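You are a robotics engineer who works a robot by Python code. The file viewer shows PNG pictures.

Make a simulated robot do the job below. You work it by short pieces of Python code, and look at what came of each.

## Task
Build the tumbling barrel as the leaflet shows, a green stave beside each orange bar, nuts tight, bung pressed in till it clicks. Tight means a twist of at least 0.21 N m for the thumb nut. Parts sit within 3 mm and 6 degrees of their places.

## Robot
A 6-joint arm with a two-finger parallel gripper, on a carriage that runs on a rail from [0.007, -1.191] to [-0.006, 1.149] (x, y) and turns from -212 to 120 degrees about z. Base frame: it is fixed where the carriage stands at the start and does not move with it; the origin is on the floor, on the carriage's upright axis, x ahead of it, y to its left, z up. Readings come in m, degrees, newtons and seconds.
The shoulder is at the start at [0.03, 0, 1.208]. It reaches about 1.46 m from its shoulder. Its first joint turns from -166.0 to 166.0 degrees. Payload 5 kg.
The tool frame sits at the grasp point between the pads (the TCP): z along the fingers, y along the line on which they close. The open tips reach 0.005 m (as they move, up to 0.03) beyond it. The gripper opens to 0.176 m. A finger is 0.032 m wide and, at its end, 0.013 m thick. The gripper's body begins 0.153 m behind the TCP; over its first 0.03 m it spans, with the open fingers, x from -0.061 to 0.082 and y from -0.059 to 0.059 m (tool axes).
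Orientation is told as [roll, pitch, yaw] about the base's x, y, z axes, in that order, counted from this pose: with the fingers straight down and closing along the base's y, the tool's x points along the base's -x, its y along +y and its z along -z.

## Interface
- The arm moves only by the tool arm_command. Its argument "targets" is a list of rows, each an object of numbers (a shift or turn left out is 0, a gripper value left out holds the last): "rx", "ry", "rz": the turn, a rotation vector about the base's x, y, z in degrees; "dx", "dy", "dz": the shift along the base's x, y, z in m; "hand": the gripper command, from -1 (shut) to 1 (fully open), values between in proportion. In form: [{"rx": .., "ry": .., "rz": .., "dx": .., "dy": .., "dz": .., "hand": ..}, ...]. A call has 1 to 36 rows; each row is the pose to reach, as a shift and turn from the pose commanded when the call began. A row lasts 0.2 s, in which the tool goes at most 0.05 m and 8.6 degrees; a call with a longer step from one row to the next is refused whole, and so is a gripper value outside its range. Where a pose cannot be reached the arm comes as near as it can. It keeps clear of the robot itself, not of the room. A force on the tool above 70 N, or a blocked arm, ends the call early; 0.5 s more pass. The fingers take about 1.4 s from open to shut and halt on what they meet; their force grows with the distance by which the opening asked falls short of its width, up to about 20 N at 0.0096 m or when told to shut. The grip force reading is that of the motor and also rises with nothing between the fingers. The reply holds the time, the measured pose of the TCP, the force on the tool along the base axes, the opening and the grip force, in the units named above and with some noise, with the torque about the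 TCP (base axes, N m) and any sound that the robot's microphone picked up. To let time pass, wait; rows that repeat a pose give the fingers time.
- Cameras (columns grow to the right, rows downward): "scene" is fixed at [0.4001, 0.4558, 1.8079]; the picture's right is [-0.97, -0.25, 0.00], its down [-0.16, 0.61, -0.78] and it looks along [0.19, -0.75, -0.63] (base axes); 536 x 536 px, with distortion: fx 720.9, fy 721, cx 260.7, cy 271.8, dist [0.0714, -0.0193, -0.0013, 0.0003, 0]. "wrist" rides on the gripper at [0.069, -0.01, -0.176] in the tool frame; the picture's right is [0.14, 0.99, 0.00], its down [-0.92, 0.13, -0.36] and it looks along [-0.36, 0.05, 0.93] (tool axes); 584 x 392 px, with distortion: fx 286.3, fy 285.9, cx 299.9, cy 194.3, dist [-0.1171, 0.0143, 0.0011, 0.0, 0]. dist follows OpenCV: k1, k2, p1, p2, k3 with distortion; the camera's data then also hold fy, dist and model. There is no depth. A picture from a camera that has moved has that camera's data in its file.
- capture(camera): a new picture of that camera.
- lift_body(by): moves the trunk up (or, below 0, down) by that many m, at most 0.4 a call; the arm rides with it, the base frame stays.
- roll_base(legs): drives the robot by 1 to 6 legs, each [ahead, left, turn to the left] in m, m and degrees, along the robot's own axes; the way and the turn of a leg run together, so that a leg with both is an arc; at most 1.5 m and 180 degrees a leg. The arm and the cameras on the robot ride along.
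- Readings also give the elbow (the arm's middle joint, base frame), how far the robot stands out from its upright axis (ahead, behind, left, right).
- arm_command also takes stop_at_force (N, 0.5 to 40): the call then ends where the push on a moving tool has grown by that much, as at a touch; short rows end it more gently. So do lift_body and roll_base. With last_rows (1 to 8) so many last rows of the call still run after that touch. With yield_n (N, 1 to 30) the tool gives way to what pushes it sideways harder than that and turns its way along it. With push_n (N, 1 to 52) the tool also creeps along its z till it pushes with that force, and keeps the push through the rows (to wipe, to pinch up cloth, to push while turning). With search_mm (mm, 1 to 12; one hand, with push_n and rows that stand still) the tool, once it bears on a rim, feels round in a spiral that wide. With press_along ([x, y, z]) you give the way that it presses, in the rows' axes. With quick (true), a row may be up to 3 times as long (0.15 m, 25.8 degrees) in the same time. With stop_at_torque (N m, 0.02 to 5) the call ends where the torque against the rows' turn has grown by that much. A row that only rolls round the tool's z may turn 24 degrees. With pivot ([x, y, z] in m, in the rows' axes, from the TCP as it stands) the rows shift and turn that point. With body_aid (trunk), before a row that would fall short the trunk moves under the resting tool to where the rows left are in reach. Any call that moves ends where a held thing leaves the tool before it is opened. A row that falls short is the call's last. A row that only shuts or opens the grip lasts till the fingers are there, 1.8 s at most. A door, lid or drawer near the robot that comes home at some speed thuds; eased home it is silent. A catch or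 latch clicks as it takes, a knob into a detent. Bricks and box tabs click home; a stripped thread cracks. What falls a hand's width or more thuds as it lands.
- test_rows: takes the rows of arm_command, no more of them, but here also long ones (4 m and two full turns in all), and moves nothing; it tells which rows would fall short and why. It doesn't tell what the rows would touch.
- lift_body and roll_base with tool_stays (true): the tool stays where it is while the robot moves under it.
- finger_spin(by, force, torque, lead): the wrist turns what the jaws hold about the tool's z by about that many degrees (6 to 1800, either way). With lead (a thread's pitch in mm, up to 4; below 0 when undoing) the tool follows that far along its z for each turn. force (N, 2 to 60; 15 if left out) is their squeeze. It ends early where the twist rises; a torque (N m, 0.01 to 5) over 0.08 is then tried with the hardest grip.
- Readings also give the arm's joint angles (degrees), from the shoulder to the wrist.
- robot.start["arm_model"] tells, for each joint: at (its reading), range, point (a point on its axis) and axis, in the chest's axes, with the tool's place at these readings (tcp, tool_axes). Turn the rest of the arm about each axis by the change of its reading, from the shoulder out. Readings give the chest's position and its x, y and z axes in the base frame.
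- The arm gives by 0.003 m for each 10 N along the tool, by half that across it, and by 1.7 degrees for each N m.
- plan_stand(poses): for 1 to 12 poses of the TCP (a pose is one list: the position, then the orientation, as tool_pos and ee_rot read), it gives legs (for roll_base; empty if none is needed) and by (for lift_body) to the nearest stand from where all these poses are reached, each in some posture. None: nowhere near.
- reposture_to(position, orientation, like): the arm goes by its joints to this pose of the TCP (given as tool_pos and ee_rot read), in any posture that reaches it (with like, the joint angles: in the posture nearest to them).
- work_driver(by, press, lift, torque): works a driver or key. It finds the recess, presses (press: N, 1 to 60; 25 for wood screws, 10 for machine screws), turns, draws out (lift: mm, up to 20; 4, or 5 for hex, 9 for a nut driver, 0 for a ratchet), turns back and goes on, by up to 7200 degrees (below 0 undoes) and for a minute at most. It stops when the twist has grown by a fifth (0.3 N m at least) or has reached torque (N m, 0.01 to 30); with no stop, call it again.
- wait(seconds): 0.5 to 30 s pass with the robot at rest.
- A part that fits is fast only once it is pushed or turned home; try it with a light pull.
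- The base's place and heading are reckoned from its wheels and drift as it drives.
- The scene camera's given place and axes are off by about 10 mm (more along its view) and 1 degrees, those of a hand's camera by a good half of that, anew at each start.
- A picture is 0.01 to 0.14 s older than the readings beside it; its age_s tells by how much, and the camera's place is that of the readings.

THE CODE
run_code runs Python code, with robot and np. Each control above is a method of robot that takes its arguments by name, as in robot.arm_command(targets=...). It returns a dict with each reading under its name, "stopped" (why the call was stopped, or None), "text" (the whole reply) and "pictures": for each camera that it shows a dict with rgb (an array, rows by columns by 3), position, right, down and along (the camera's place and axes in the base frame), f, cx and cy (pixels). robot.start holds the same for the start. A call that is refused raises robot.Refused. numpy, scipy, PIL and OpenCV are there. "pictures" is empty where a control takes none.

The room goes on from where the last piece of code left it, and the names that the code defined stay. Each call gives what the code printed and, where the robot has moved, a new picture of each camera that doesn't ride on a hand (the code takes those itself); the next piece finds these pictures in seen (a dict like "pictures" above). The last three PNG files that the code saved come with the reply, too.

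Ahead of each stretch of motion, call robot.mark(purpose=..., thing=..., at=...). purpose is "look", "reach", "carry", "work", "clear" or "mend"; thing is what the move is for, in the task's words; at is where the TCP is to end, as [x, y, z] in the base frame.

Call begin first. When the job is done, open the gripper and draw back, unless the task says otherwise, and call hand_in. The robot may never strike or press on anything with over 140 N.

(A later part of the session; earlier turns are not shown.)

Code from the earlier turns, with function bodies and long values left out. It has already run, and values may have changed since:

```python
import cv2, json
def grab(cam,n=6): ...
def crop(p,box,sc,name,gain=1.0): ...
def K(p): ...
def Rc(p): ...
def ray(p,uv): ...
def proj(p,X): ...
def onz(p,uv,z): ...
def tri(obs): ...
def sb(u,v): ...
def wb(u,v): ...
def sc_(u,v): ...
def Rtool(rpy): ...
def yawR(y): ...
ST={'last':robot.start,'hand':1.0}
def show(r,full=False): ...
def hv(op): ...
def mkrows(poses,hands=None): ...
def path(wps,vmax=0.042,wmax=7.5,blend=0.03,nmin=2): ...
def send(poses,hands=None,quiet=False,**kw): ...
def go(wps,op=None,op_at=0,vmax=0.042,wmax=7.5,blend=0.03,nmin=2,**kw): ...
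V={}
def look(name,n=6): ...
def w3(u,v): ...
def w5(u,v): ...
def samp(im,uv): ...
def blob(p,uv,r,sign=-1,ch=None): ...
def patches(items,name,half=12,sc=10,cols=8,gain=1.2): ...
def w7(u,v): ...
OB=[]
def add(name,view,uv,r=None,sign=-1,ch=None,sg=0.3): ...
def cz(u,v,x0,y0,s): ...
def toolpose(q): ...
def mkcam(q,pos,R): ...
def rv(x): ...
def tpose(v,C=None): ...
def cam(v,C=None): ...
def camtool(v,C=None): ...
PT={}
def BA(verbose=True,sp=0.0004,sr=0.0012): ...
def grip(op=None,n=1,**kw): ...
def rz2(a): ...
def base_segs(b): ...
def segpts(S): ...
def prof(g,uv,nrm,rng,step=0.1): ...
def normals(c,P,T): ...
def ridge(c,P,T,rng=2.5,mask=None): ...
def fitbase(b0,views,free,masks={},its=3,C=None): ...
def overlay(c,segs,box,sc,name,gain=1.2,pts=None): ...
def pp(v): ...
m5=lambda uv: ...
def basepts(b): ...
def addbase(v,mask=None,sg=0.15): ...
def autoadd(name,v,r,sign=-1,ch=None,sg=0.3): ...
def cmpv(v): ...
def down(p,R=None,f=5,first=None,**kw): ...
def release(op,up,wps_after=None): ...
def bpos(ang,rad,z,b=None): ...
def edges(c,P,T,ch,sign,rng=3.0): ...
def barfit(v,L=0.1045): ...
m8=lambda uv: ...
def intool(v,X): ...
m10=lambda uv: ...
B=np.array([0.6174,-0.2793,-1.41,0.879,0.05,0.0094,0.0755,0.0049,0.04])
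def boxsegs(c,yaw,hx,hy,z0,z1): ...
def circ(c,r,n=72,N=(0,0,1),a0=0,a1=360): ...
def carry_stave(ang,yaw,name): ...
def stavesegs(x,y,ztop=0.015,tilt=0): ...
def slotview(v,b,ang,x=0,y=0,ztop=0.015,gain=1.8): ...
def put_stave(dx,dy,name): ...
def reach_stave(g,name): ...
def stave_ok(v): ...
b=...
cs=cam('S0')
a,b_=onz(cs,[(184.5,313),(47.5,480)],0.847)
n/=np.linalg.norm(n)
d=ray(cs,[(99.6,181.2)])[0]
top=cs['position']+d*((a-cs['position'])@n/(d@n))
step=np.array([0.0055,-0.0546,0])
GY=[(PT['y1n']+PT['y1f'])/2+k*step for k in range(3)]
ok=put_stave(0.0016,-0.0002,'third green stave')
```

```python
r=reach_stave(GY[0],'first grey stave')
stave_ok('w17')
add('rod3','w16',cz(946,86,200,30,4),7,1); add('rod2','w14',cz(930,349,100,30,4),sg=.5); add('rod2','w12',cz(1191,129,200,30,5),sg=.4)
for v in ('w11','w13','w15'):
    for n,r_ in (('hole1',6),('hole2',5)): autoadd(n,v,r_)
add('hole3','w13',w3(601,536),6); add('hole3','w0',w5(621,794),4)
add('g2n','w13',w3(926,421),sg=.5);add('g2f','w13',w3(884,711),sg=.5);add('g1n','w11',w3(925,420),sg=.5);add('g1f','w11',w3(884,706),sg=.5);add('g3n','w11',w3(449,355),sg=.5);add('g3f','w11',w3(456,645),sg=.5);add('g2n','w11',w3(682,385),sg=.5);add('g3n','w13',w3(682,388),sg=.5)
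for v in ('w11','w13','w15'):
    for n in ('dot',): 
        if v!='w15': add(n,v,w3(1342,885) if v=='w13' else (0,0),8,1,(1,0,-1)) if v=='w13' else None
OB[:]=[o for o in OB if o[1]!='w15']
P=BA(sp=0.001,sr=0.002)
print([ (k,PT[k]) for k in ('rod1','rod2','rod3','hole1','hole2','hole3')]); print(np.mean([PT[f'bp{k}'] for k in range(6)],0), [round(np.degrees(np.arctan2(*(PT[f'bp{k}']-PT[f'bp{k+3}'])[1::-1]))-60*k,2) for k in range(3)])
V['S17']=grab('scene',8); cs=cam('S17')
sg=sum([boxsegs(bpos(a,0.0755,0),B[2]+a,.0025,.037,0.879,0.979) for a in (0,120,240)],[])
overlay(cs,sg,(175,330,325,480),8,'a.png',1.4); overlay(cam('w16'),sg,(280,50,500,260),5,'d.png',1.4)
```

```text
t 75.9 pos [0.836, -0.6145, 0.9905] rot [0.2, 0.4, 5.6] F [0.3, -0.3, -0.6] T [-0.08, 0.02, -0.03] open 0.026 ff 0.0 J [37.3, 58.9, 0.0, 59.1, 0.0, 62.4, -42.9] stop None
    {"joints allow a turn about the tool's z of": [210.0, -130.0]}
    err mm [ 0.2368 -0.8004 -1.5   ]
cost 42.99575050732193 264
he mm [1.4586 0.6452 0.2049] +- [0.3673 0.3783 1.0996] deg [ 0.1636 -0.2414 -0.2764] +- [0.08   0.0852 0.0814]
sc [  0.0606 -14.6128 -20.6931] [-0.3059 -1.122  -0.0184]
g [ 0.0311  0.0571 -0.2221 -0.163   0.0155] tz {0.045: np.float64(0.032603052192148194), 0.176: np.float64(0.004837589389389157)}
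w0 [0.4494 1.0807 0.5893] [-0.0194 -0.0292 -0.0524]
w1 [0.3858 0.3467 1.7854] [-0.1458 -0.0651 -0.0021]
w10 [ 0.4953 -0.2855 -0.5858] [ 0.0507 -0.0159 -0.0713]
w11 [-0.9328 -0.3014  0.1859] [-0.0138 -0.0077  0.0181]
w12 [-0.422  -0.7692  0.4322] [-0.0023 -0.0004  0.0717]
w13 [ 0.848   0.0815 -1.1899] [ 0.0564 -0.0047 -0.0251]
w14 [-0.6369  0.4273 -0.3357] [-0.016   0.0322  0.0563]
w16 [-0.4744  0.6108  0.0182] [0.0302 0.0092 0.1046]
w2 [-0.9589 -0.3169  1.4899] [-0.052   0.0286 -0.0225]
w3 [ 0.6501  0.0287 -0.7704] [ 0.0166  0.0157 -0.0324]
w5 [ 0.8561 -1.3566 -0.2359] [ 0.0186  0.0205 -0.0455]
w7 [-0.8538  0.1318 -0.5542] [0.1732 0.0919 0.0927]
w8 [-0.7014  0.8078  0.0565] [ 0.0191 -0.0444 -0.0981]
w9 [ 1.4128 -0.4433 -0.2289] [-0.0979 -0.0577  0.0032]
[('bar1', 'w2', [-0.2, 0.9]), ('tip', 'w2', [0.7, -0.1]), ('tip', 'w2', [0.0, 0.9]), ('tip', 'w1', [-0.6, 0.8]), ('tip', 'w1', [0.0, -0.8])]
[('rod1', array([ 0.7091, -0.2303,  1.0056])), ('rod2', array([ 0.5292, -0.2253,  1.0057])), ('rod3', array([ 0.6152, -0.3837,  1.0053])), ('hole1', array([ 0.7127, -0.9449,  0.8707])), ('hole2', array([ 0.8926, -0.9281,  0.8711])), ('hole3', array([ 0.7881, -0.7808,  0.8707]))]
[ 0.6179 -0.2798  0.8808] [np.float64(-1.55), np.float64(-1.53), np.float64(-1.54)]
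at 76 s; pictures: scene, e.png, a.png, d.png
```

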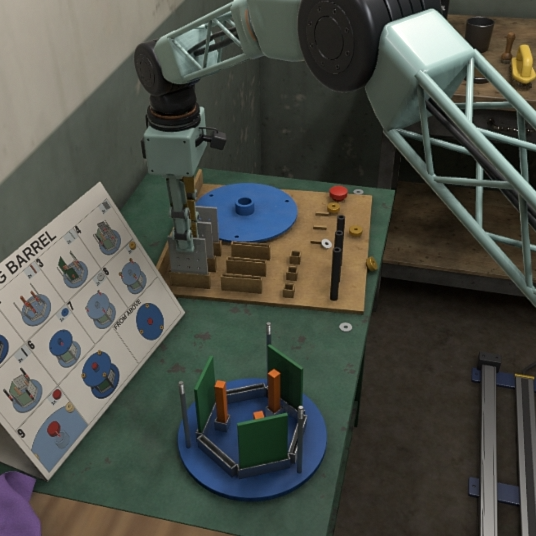

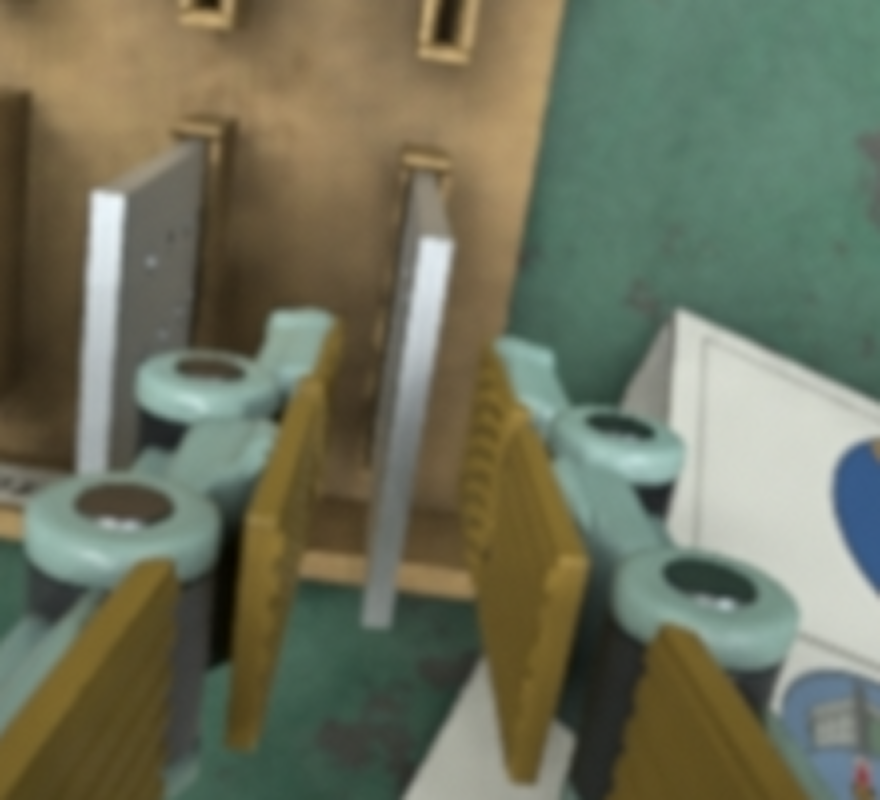

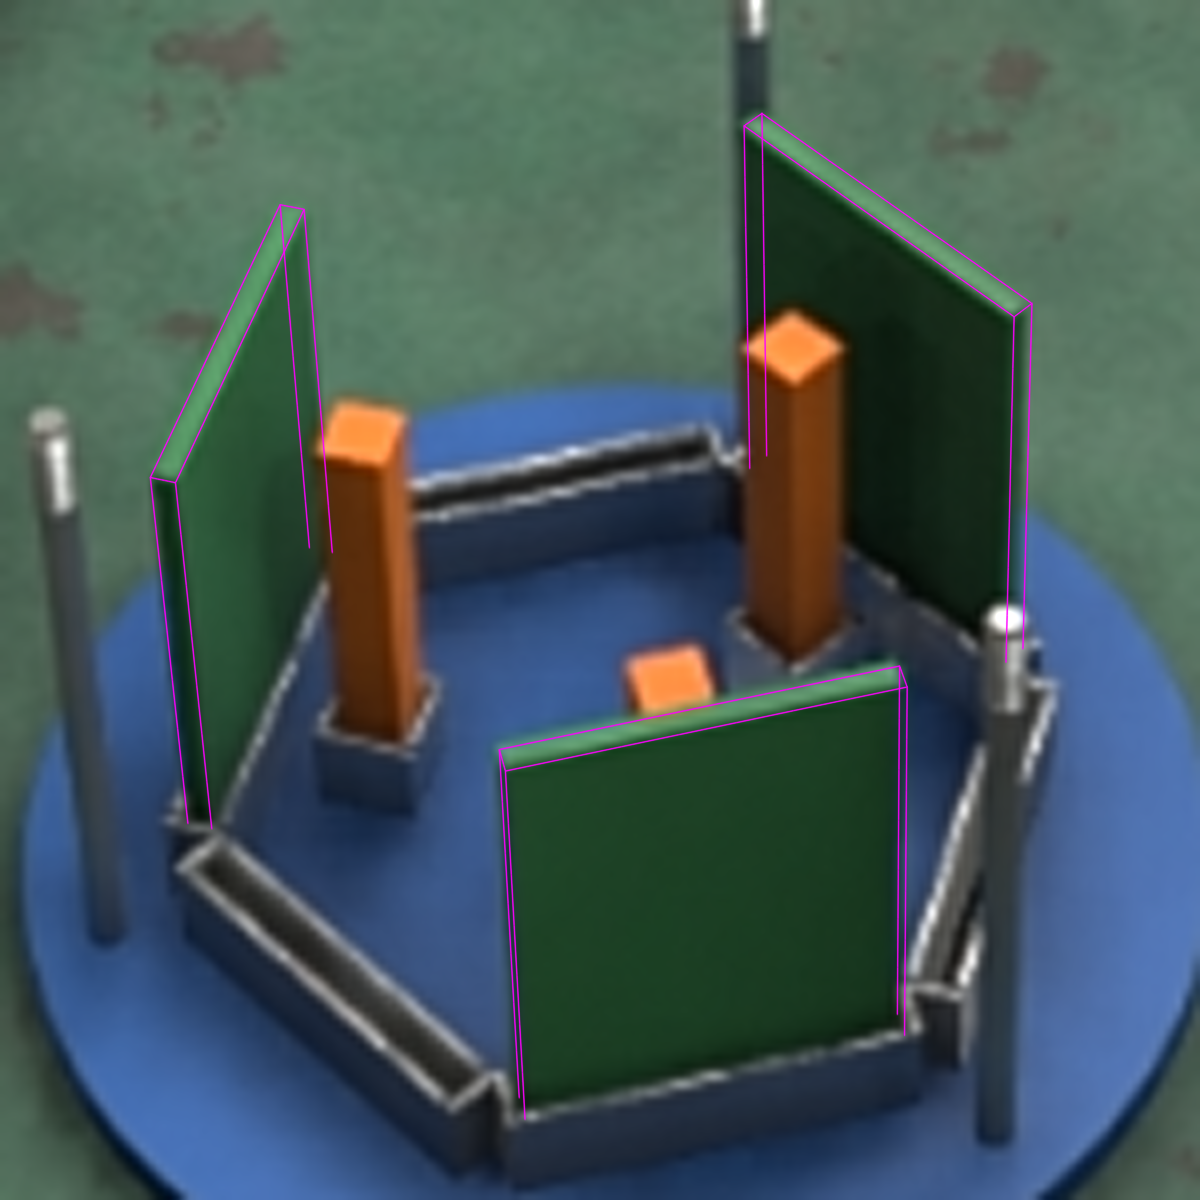

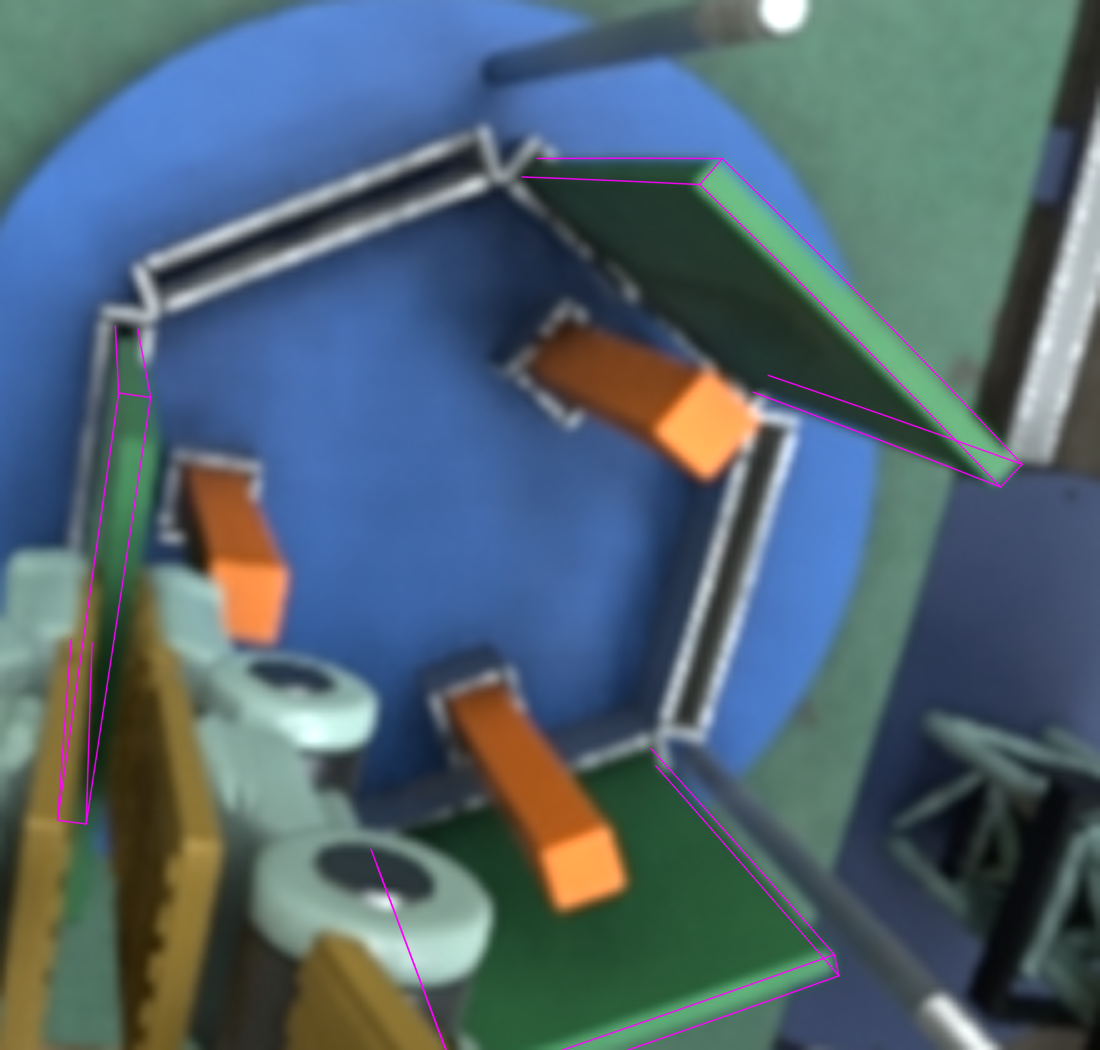

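```python
B=np.array([0.6179,-0.2798,-1.54,0.8805,0.05,0.0094,0.0755,0.0049,0.04])
def carry_stave(ang,yaw,name):
    r=grip(); assert 0.002<r['opening']<0.008
    t=bpos(ang,0.0755,1.027); Y=yawR(yaw); p0=ST['p'].copy(); y0=5.7
    robot.mark(purpose='carry',thing=name,at=[t[0],t[1],0.994])
    u=t-p0; u[2]=0; u/=np.linalg.norm(u)
    a=p0+u*0.08; a[2]=1.165; b_=t-u*0.015; b_[2]=1.185
    return go([(p0+[0,0,0.08],ST['R']),(a,yawR(y0+0.25*(yaw-y0))),(b_,Y),(t+[0,0,0.14],Y),(t,Y)],blend=0.02)
r=carry_stave(300,B[2]+30,'first grey stave')
p=look('w18',8)
def vismask(v,occl):
    c=cam(v); m=np.zeros((392,584),np.uint8)
    for sg in occl:
        pts=proj(c,np.array([q for s in sg for q in s])); cv2.fillConvexPoly(m,cv2.convexHull(np.round(pts).astype(np.int32)),1)
    cv2.fillConvexPoly(m,np.array([[262,156],[345,160],[450,392],[130,392],[205,200]],np.int32),1)
    cv2.fillConvexPoly(m,np.array([[302,116],[314,116],[314,170],[297,170]],np.int32),1)
    m=cv2.dilate(m,np.ones((3,3),np.uint8))
    return lambda uv: m[np.clip(uv[:,1].round().astype(int),0,391),np.clip(uv[:,0].round().astype(int),0,583)]==0
def occl(angs): return [boxsegs(bpos(a,0.0755,0),B[2]+a,.0025,.037,0.881,0.979) for a in angs]+[boxsegs(bpos(a,0.05,0),B[2]+a,.007,.007,0.881,0.96) for a in (0,120,240)]
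b=addbase('w18',vismask('w18',occl((0,120,240))))
slotview('w18',b,300,-0.001,0,gain=1.4)
overlay(cam('w18'),base_segs(b),(200,30,500,260),4,'d.png')
```

```text
t 76.6 pos [0.8361, -0.6148, 0.9906] rot [0.2, 0.3, 5.6] F [0.5, -1.0, -0.1] T [0.0, 0.04, 0.0] open 0.0047 ff 17.7 J [37.3, 58.9, 0.0, 59.2, 0.0, 62.2, -42.9] stop None
    {'mean force': [0.08, -0.29, -0.1], "joints allow a turn about the tool's z of": [210.0, -130.0]}
    err mm [ 0.3368 -1.1004 -1.4   ]
t 80.3 pos [0.6536, -0.3459, 1.0249] rot [0.0, -0.1, 28.3] F [-0.1, -0.4, -3.3] T [-0.04, -0.03, -0.01] open 0.0047 ff 17.4 J [29.1, 34.6, 0.0, 110.3, 0.1, 35.0, -57.4] stop None
    {"joints allow a turn about the tool's z of": [230.0, -110.0]}
    err mm [-0.2792  0.2758 -2.1   ]
w18 [ 0.6179 -0.2785 -1.5177  0.8781] 0.096411955745371 40
slot in tool [-0.0007  0.0006  0.1465] yaw err 0.35537711937536187
at 80 s; pictures: scene, a.png, d.png
```

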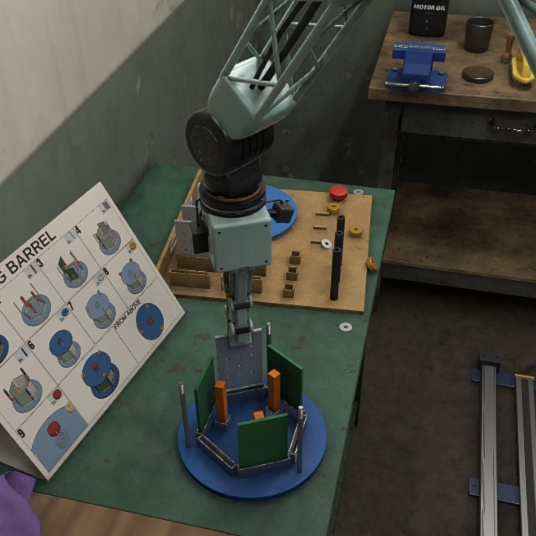

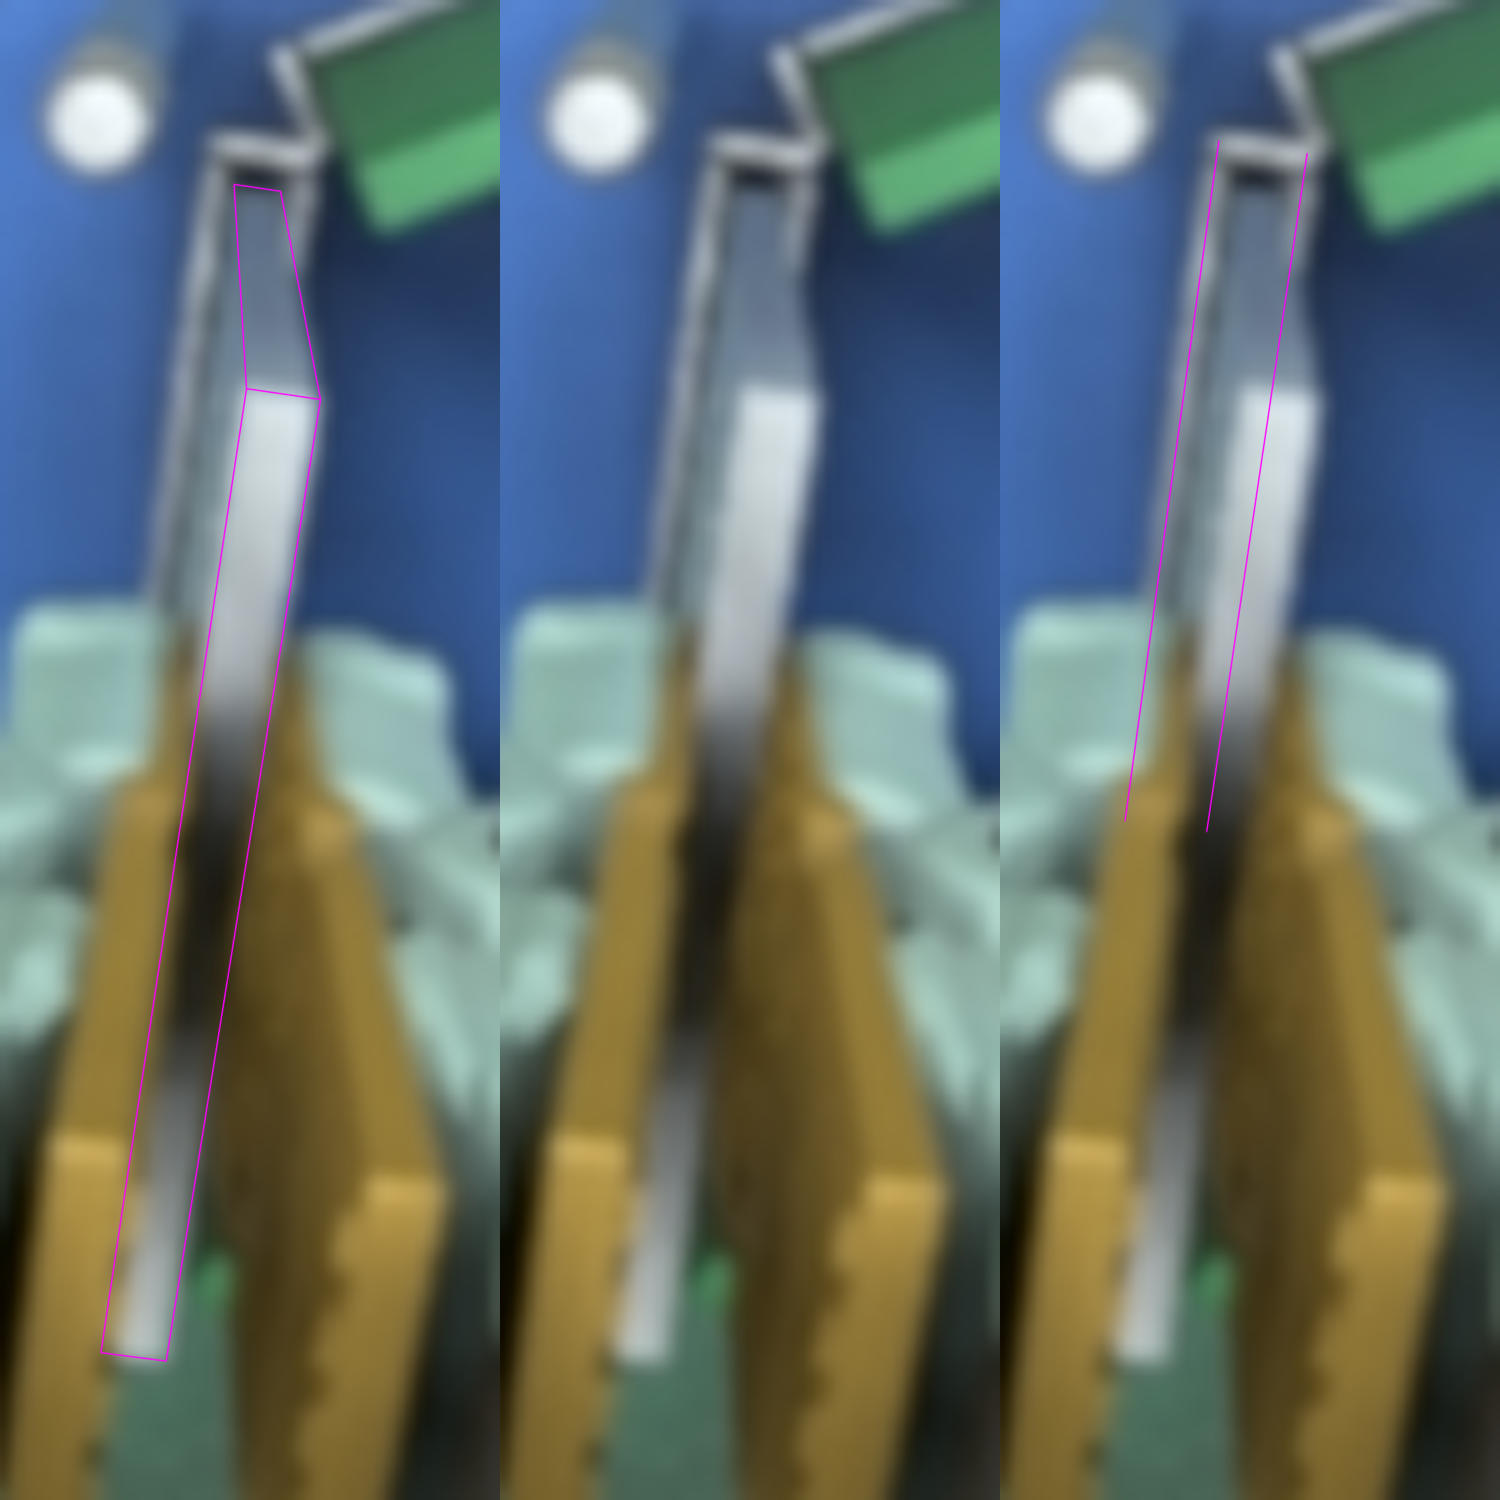

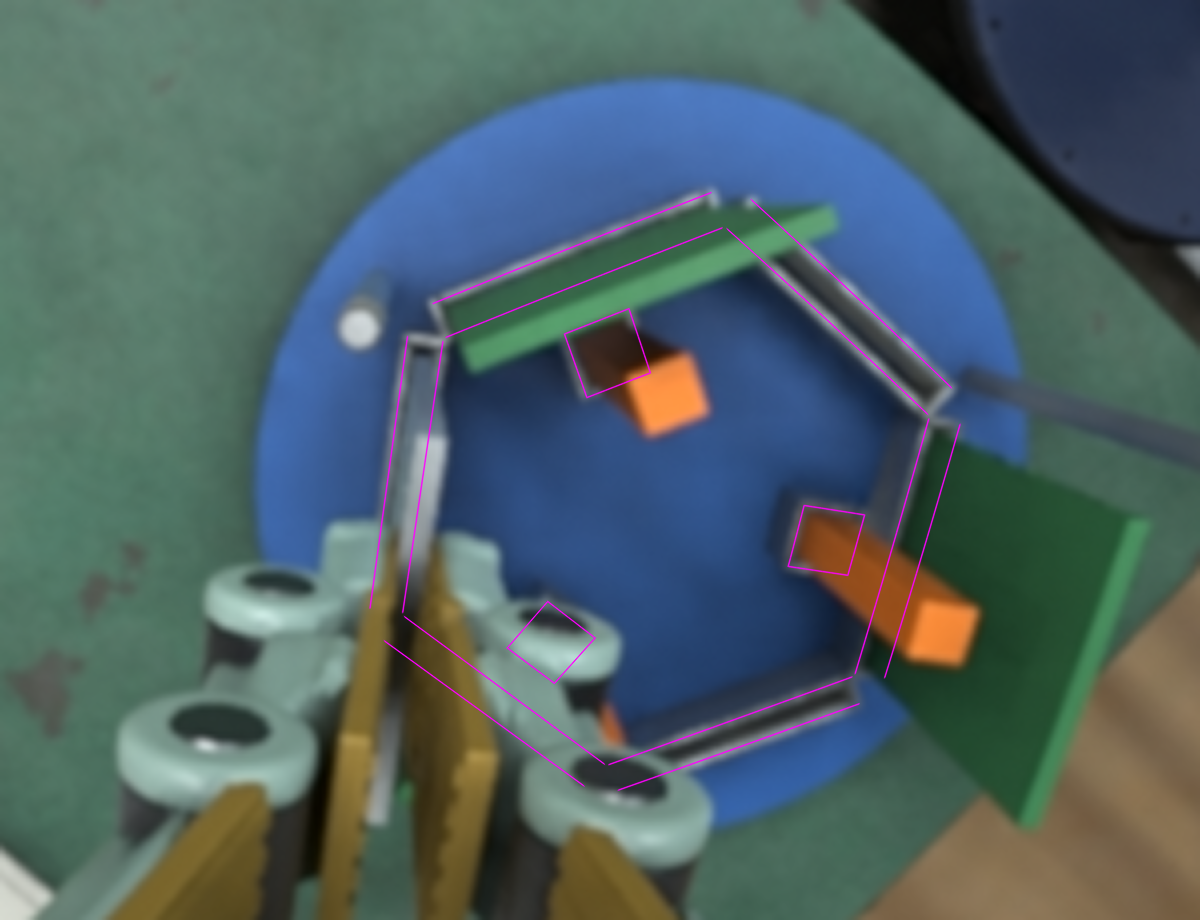

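```python
add('rod3','w18',cz(359,329,200,30,4),7,1)
def put_stave(dx,dy,name):
    d=ST['R']@np.array([dx,dy,0]); t=ST['p']+d; t[2]=0.9905
    r=down(t,f=6); 
    if r['tool_pos'][2]>0.998: print('NOT SEATED'); return False
    robot.mark(purpose='clear',thing=name,at=[t[0],t[1],1.07]); release(0.016,0); return True
if put_stave(0.0002,0.0006,'first grey stave'):
    r=reach_stave(GY[1],'second grey stave')
    stave_ok('w19'); assert np.linalg.norm(r['force'])<2.5
    r=carry_stave(60,B[2]-30,'second grey stave')
    p=look('w20',8)
    b=addbase('w20',vismask('w20',occl((0,120,240,300))))
    slotview('w20',b,60,-0.001,0,gain=1.4)
    overlay(cam('w20'),base_segs(b),(100,30,400,260),4,'d.png')
```

```text
t 82.6 pos [0.6548, -0.3474, 0.9917] rot [0.0, -0.1, 28.3] F [-0.4, -0.1, -2.8] T [0.04, 0.02, 0.02] open 0.0047 ff 17.6 J [29.1, 36.8, 0.0, 111.1, 0.1, 32.0, -57.5] stop stopped in row 8: the force on the tool changed by as much as was asked; the commanded pose now lies on the row's line, as far along as the tool got
    {"joints allow a turn about the tool's z of": [230.0, -110.0], 'stopped in row 8': "the force on the tool changed by as much as was asked; the commanded pose now lies on the row's line, as far along as the tool got"}
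    err mm [0. 0. 0.]
t 86.7 pos [0.8444, -0.6679, 0.9946] rot [0.4, 0.0, 5.9] F [-0.2, -0.3, -0.5] T [-0.03, 0.01, 0.0] open 0.026 ff 0.2 J [39.5, 63.4, 0.0, 48.2, 0.2, 68.6, -45.4] stop None
    {"joints allow a turn about the tool's z of": [210.0, -120.0]}
    err mm [3.1368 0.3996 2.6   ]
t 87.4 pos [0.8437, -0.6689, 0.9948] rot [-0.2, -0.1, 5.7] F [-0.2, 0.8, 0.1] T [0.0, 0.01, -0.04] open 0.0049 ff 17.7 J [39.4, 63.1, 0.0, 48.9, -0.1, 67.8, -45.1] stop None
    {'mean force': [0.1, -0.03, -0.07], "joints allow a turn about the tool's z of": [210.0, -120.0]}
    err mm [ 2.4368 -0.6004  2.8   ]
t 91.8 pos [0.6598, -0.2157, 1.0281] rot [-0.1, 0.0, -31.7] F [0.6, 0.1, -3.2] T [-0.05, 0.04, -0.01] open 0.0049 ff 17.5 J [18.8, 31.7, 0.0, 116.6, -0.4, 31.8, 13.2] stop None
    {"joints allow a turn about the tool's z of": [160.0, -180.0]}
    err mm [ 2.4064 -0.2468  1.1   ]
w20 [ 0.618  -0.2804 -1.4922  0.878 ] 0.10101020902623832 47
slot in tool [ 0.0007 -0.0003  0.1506] yaw err 0.32303386551758706
at 92 s; pictures: scene, e.png, a.png, d.png
```

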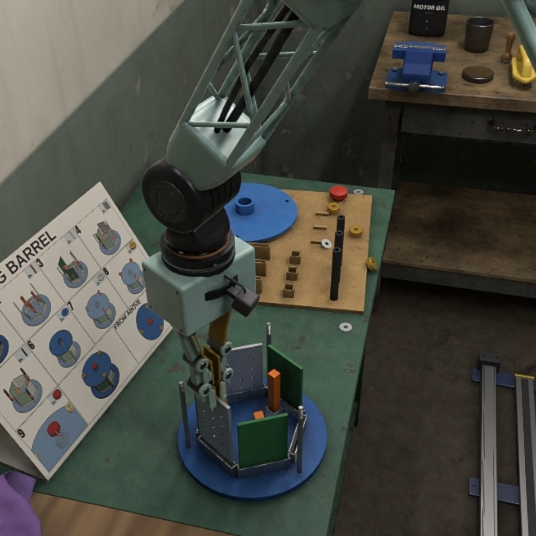

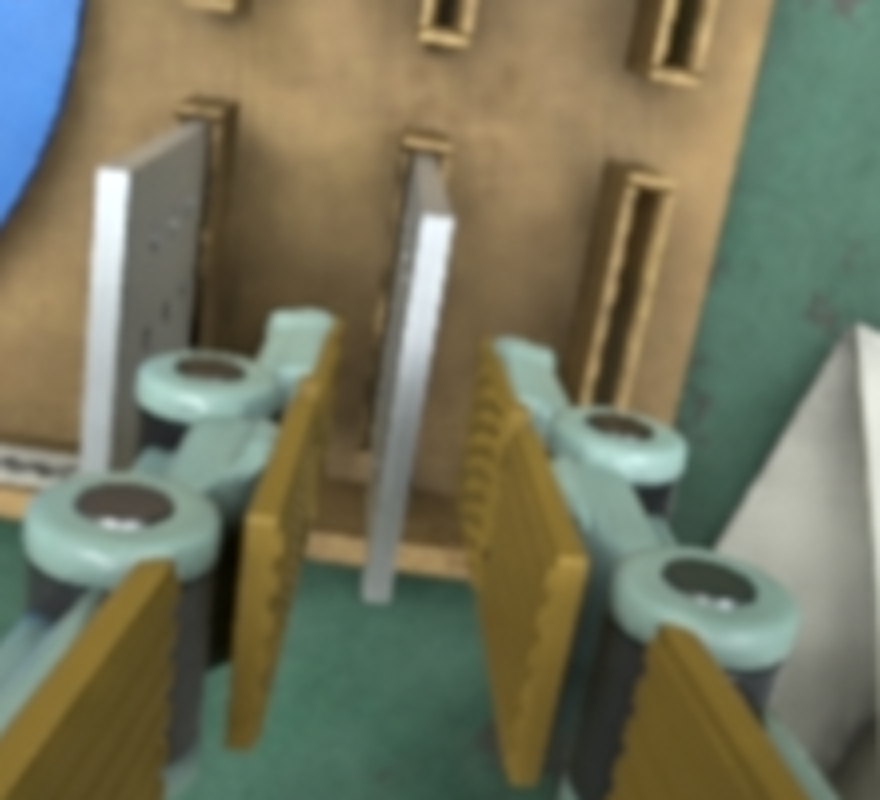

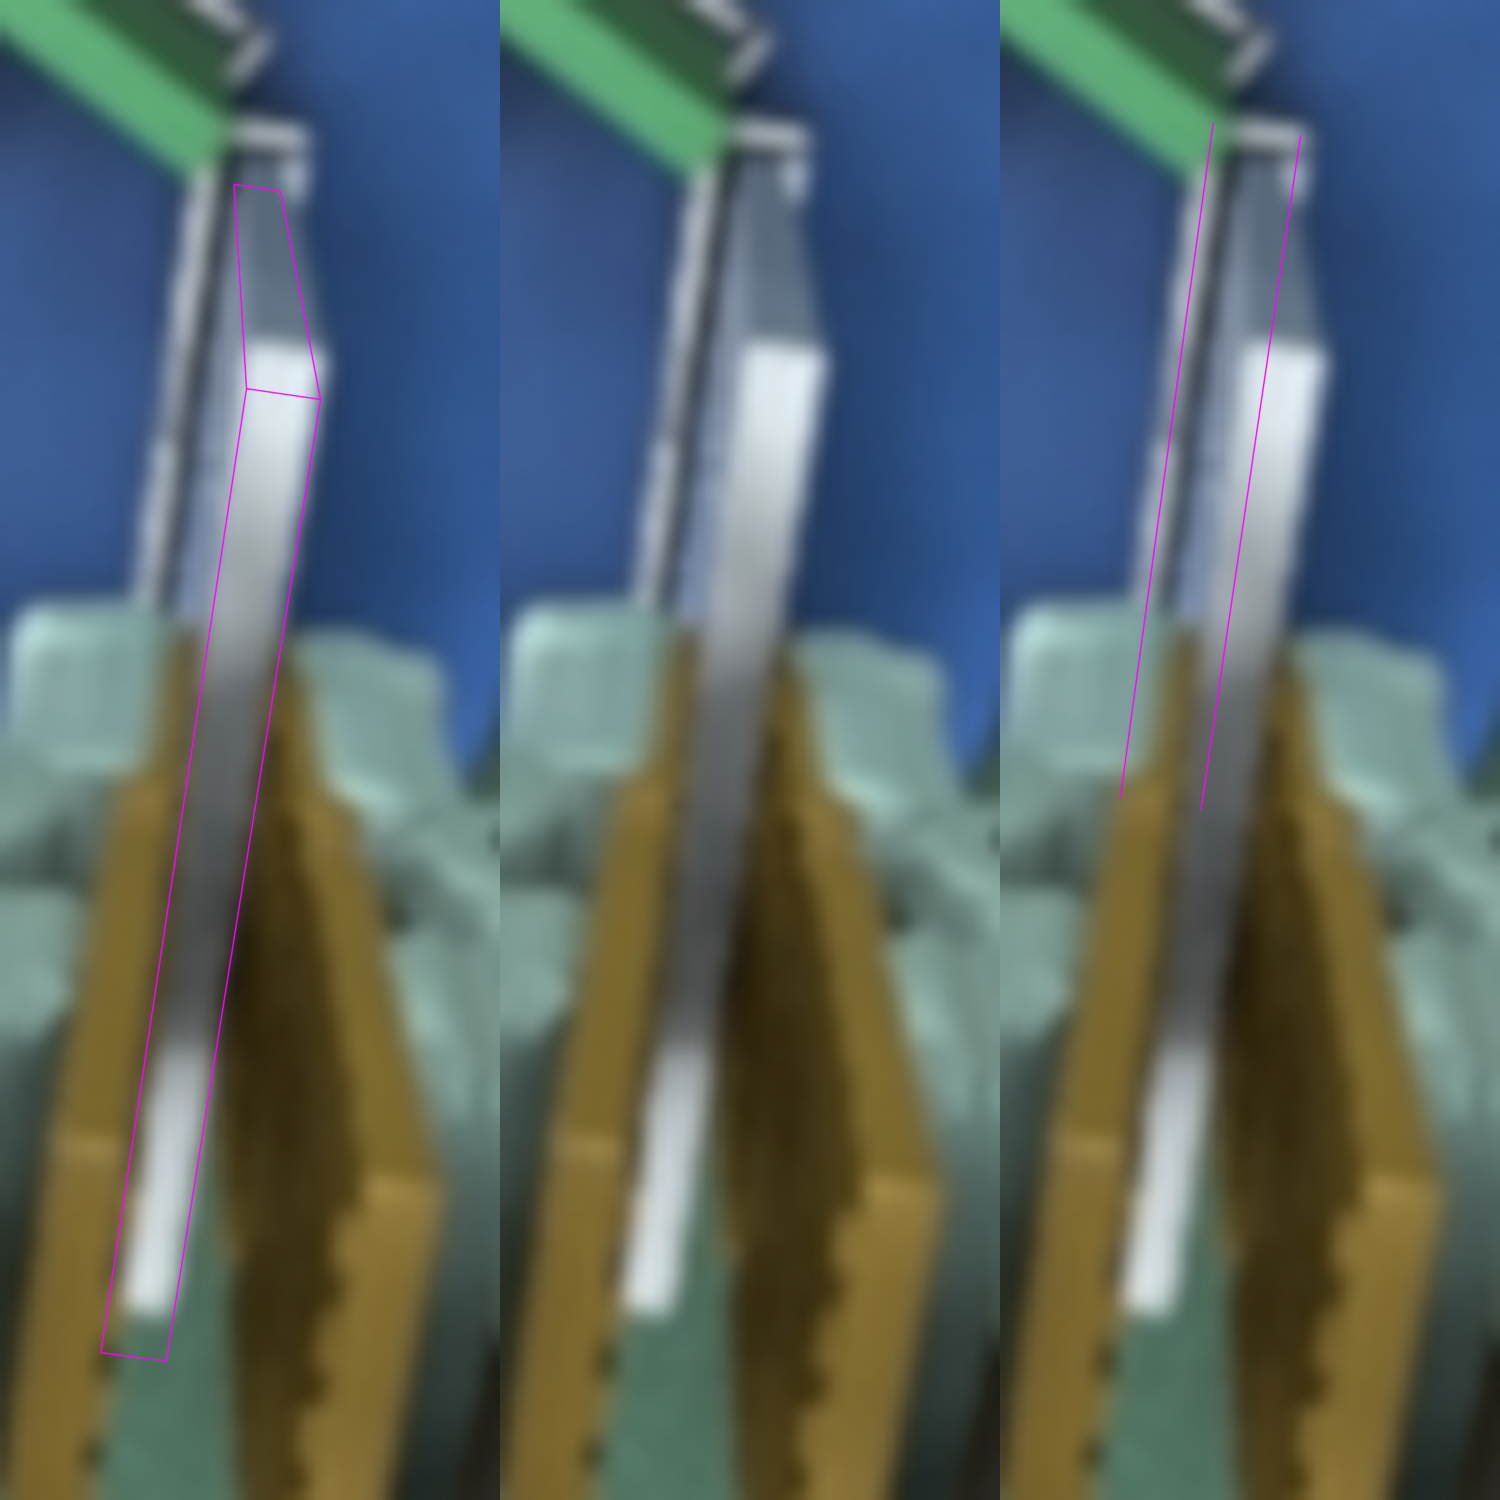

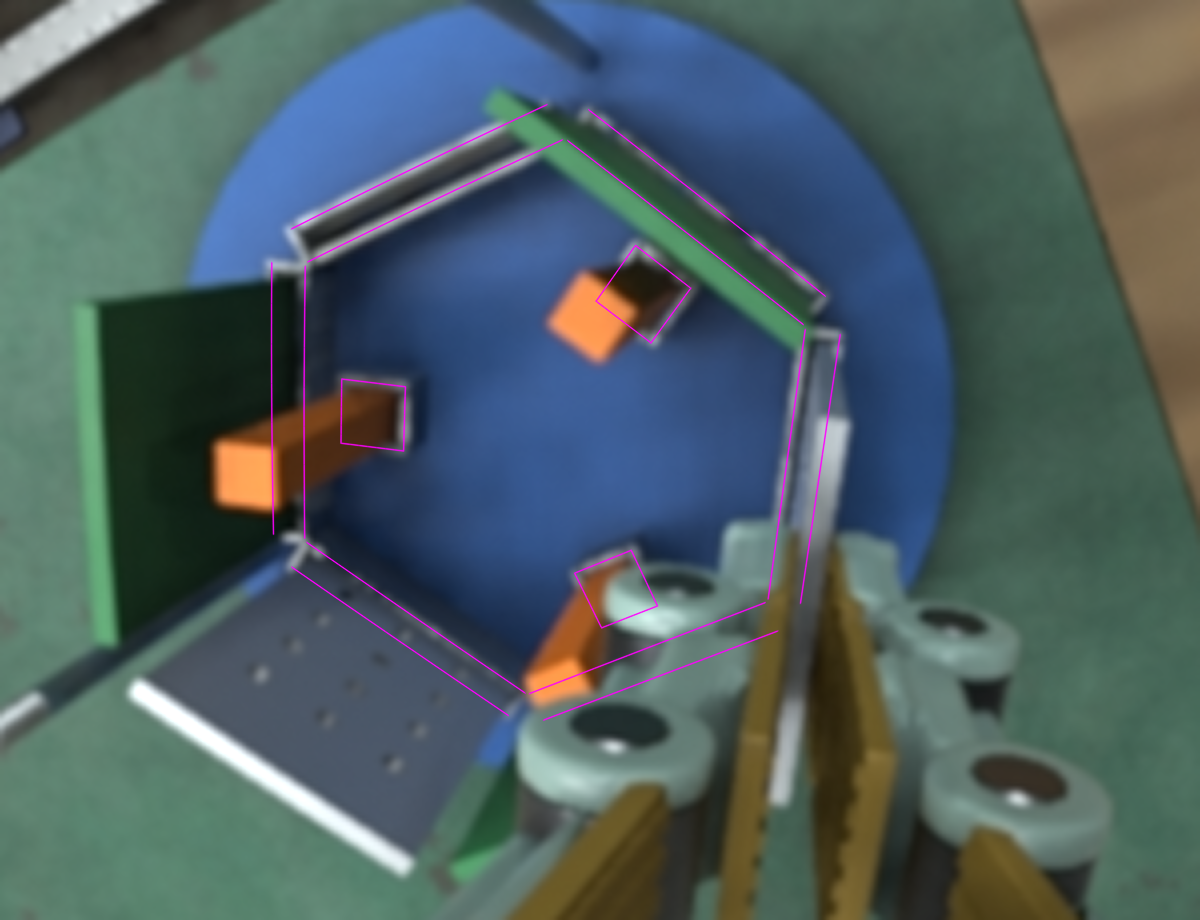

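```python
def put_stave(dx,dy,name,zt=0.9905):
    d=ST['R']@np.array([dx,dy,0]); t=ST['p']+d; t[2]=zt
    r=down(t,f=6); 
    if r['tool_pos'][2]>zt+0.008: print('NOT SEATED'); return False
    robot.mark(purpose='clear',thing=name,at=[t[0],t[1],1.07]); release(0.016,0); return True
if put_stave(-0.001,-0.0003,'second grey stave',0.993):
    r=reach_stave(GY[2],'third grey stave')
    stave_ok('w21'); assert np.linalg.norm(r['force'])<2.5
    print(onz(camtool('w21'),[(309,139)],0.015))
```

```text
t 94.0 pos [0.6598, -0.218, 0.9958] rot [-0.1, 0.1, -31.7] F [0.1, 0.9, -2.0] T [0.02, 0.08, -0.01] open 0.0049 ff 17.7 J [19.0, 34.1, 0.0, 117.3, -0.3, 28.8, 13.0] stop stopped in row 7: the force on the tool changed by as much as was asked; the commanded pose now lies on the row's line, as far along as the tool got
    {"joints allow a turn about the tool's z of": [160.0, -180.0], 'stopped in row 7': "the force on the tool changed by as much as was asked; the commanded pose now lies on the row's line, as far along as the tool got"}
    err mm [0. 0. 0.]
t 98.6 pos [0.8477, -0.7247, 0.9923] rot [0.2, 0.2, 5.7] F [0.4, 0.3, -0.4] T [-0.01, 0.04, -0.03] open 0.026 ff 0.1 J [41.5, 70.0, 0.0, 33.0, -0.1, 77.2, -47.3] stop None
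    {"joints allow a turn about the tool's z of": [220.0, -120.0]}
    err mm [ 0.9368 -1.8004  0.3   ]
[[0.036  0.0008 0.015 ]]
at 99 s; pictures: scene, e.png
```

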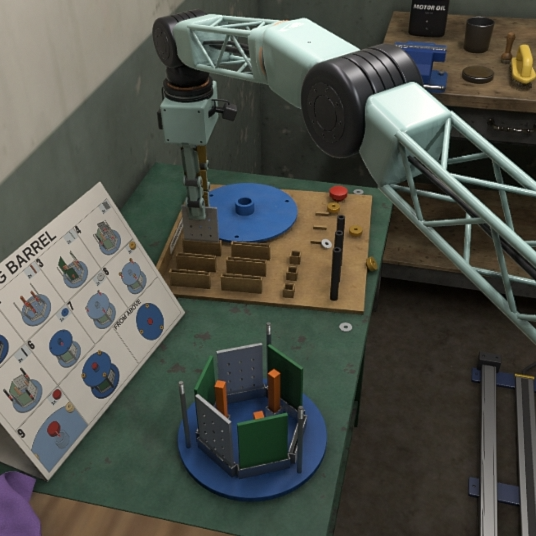

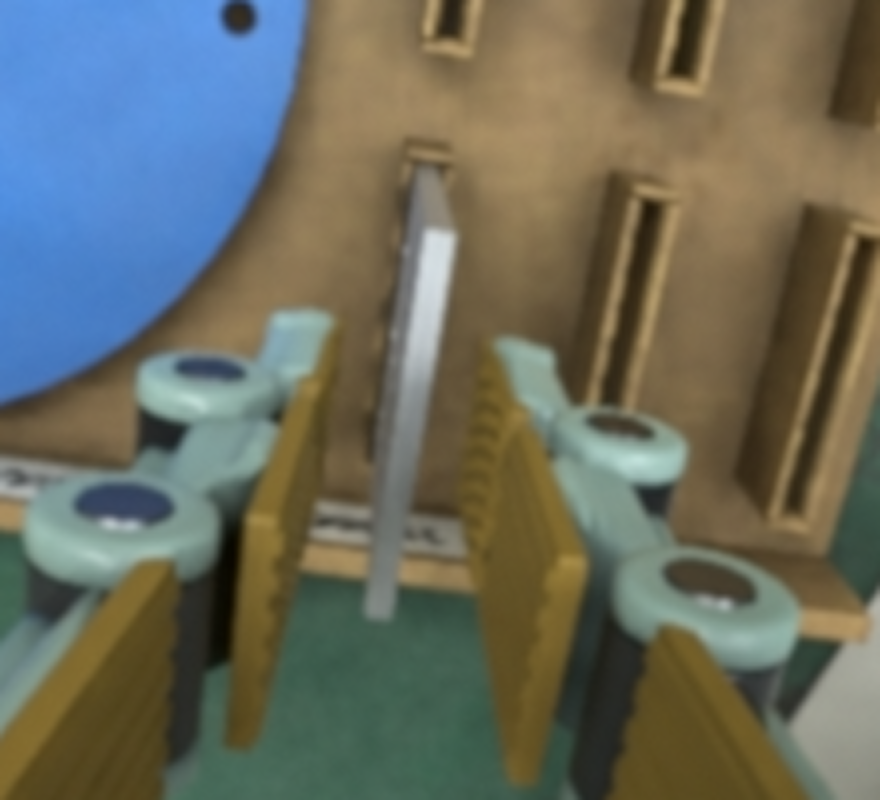

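```python
r=carry_stave(180,B[2]+90,'third grey stave')
p=look('w22',8)
b=addbase('w22',vismask('w22',occl((0,60,120,240,300))))
slotview('w22',b,180,-0.0003,0,gain=1.4)
overlay(cam('w22'),base_segs(b),(100,30,400,260),4,'d.png')
```

```text
t 99.3 pos [0.8482, -0.7243, 0.9927] rot [0.2, 0.2, 5.7] F [1.4, 1.1, 0.7] T [0.08, -0.03, -0.01] open 0.0048 ff 17.5 J [41.5, 69.9, 0.0, 33.2, 0.0, 77.1, -47.2] stop None
    {'mean force': [0.61, 0.12, -0.04], "joints allow a turn about the tool's z of": [220.0, -120.0]}
    err mm [ 1.4368 -1.4004  0.7   ]
t 104.0 pos [0.5431, -0.2785, 1.0277] rot [0.0, 0.1, 88.3] F [0.3, -0.8, -3.0] T [0.04, -0.06, 0.0] open 0.0048 ff 17.3 J [28.4, 27.3, 0.0, 126.8, -0.2, 25.8, -116.5] stop None
    {"joints allow a turn about the tool's z of": [290.0, -50.0]}
    err mm [ 0.6727 -0.729   0.7   ]
w22 [ 0.6181 -0.2788 -1.325   0.8796] 0.0646207360441549 28
slot in tool [-0.0009  0.0004  0.1492] yaw err 0.4038969223541642
at 104 s; pictures: scene, a.png, d.png
```

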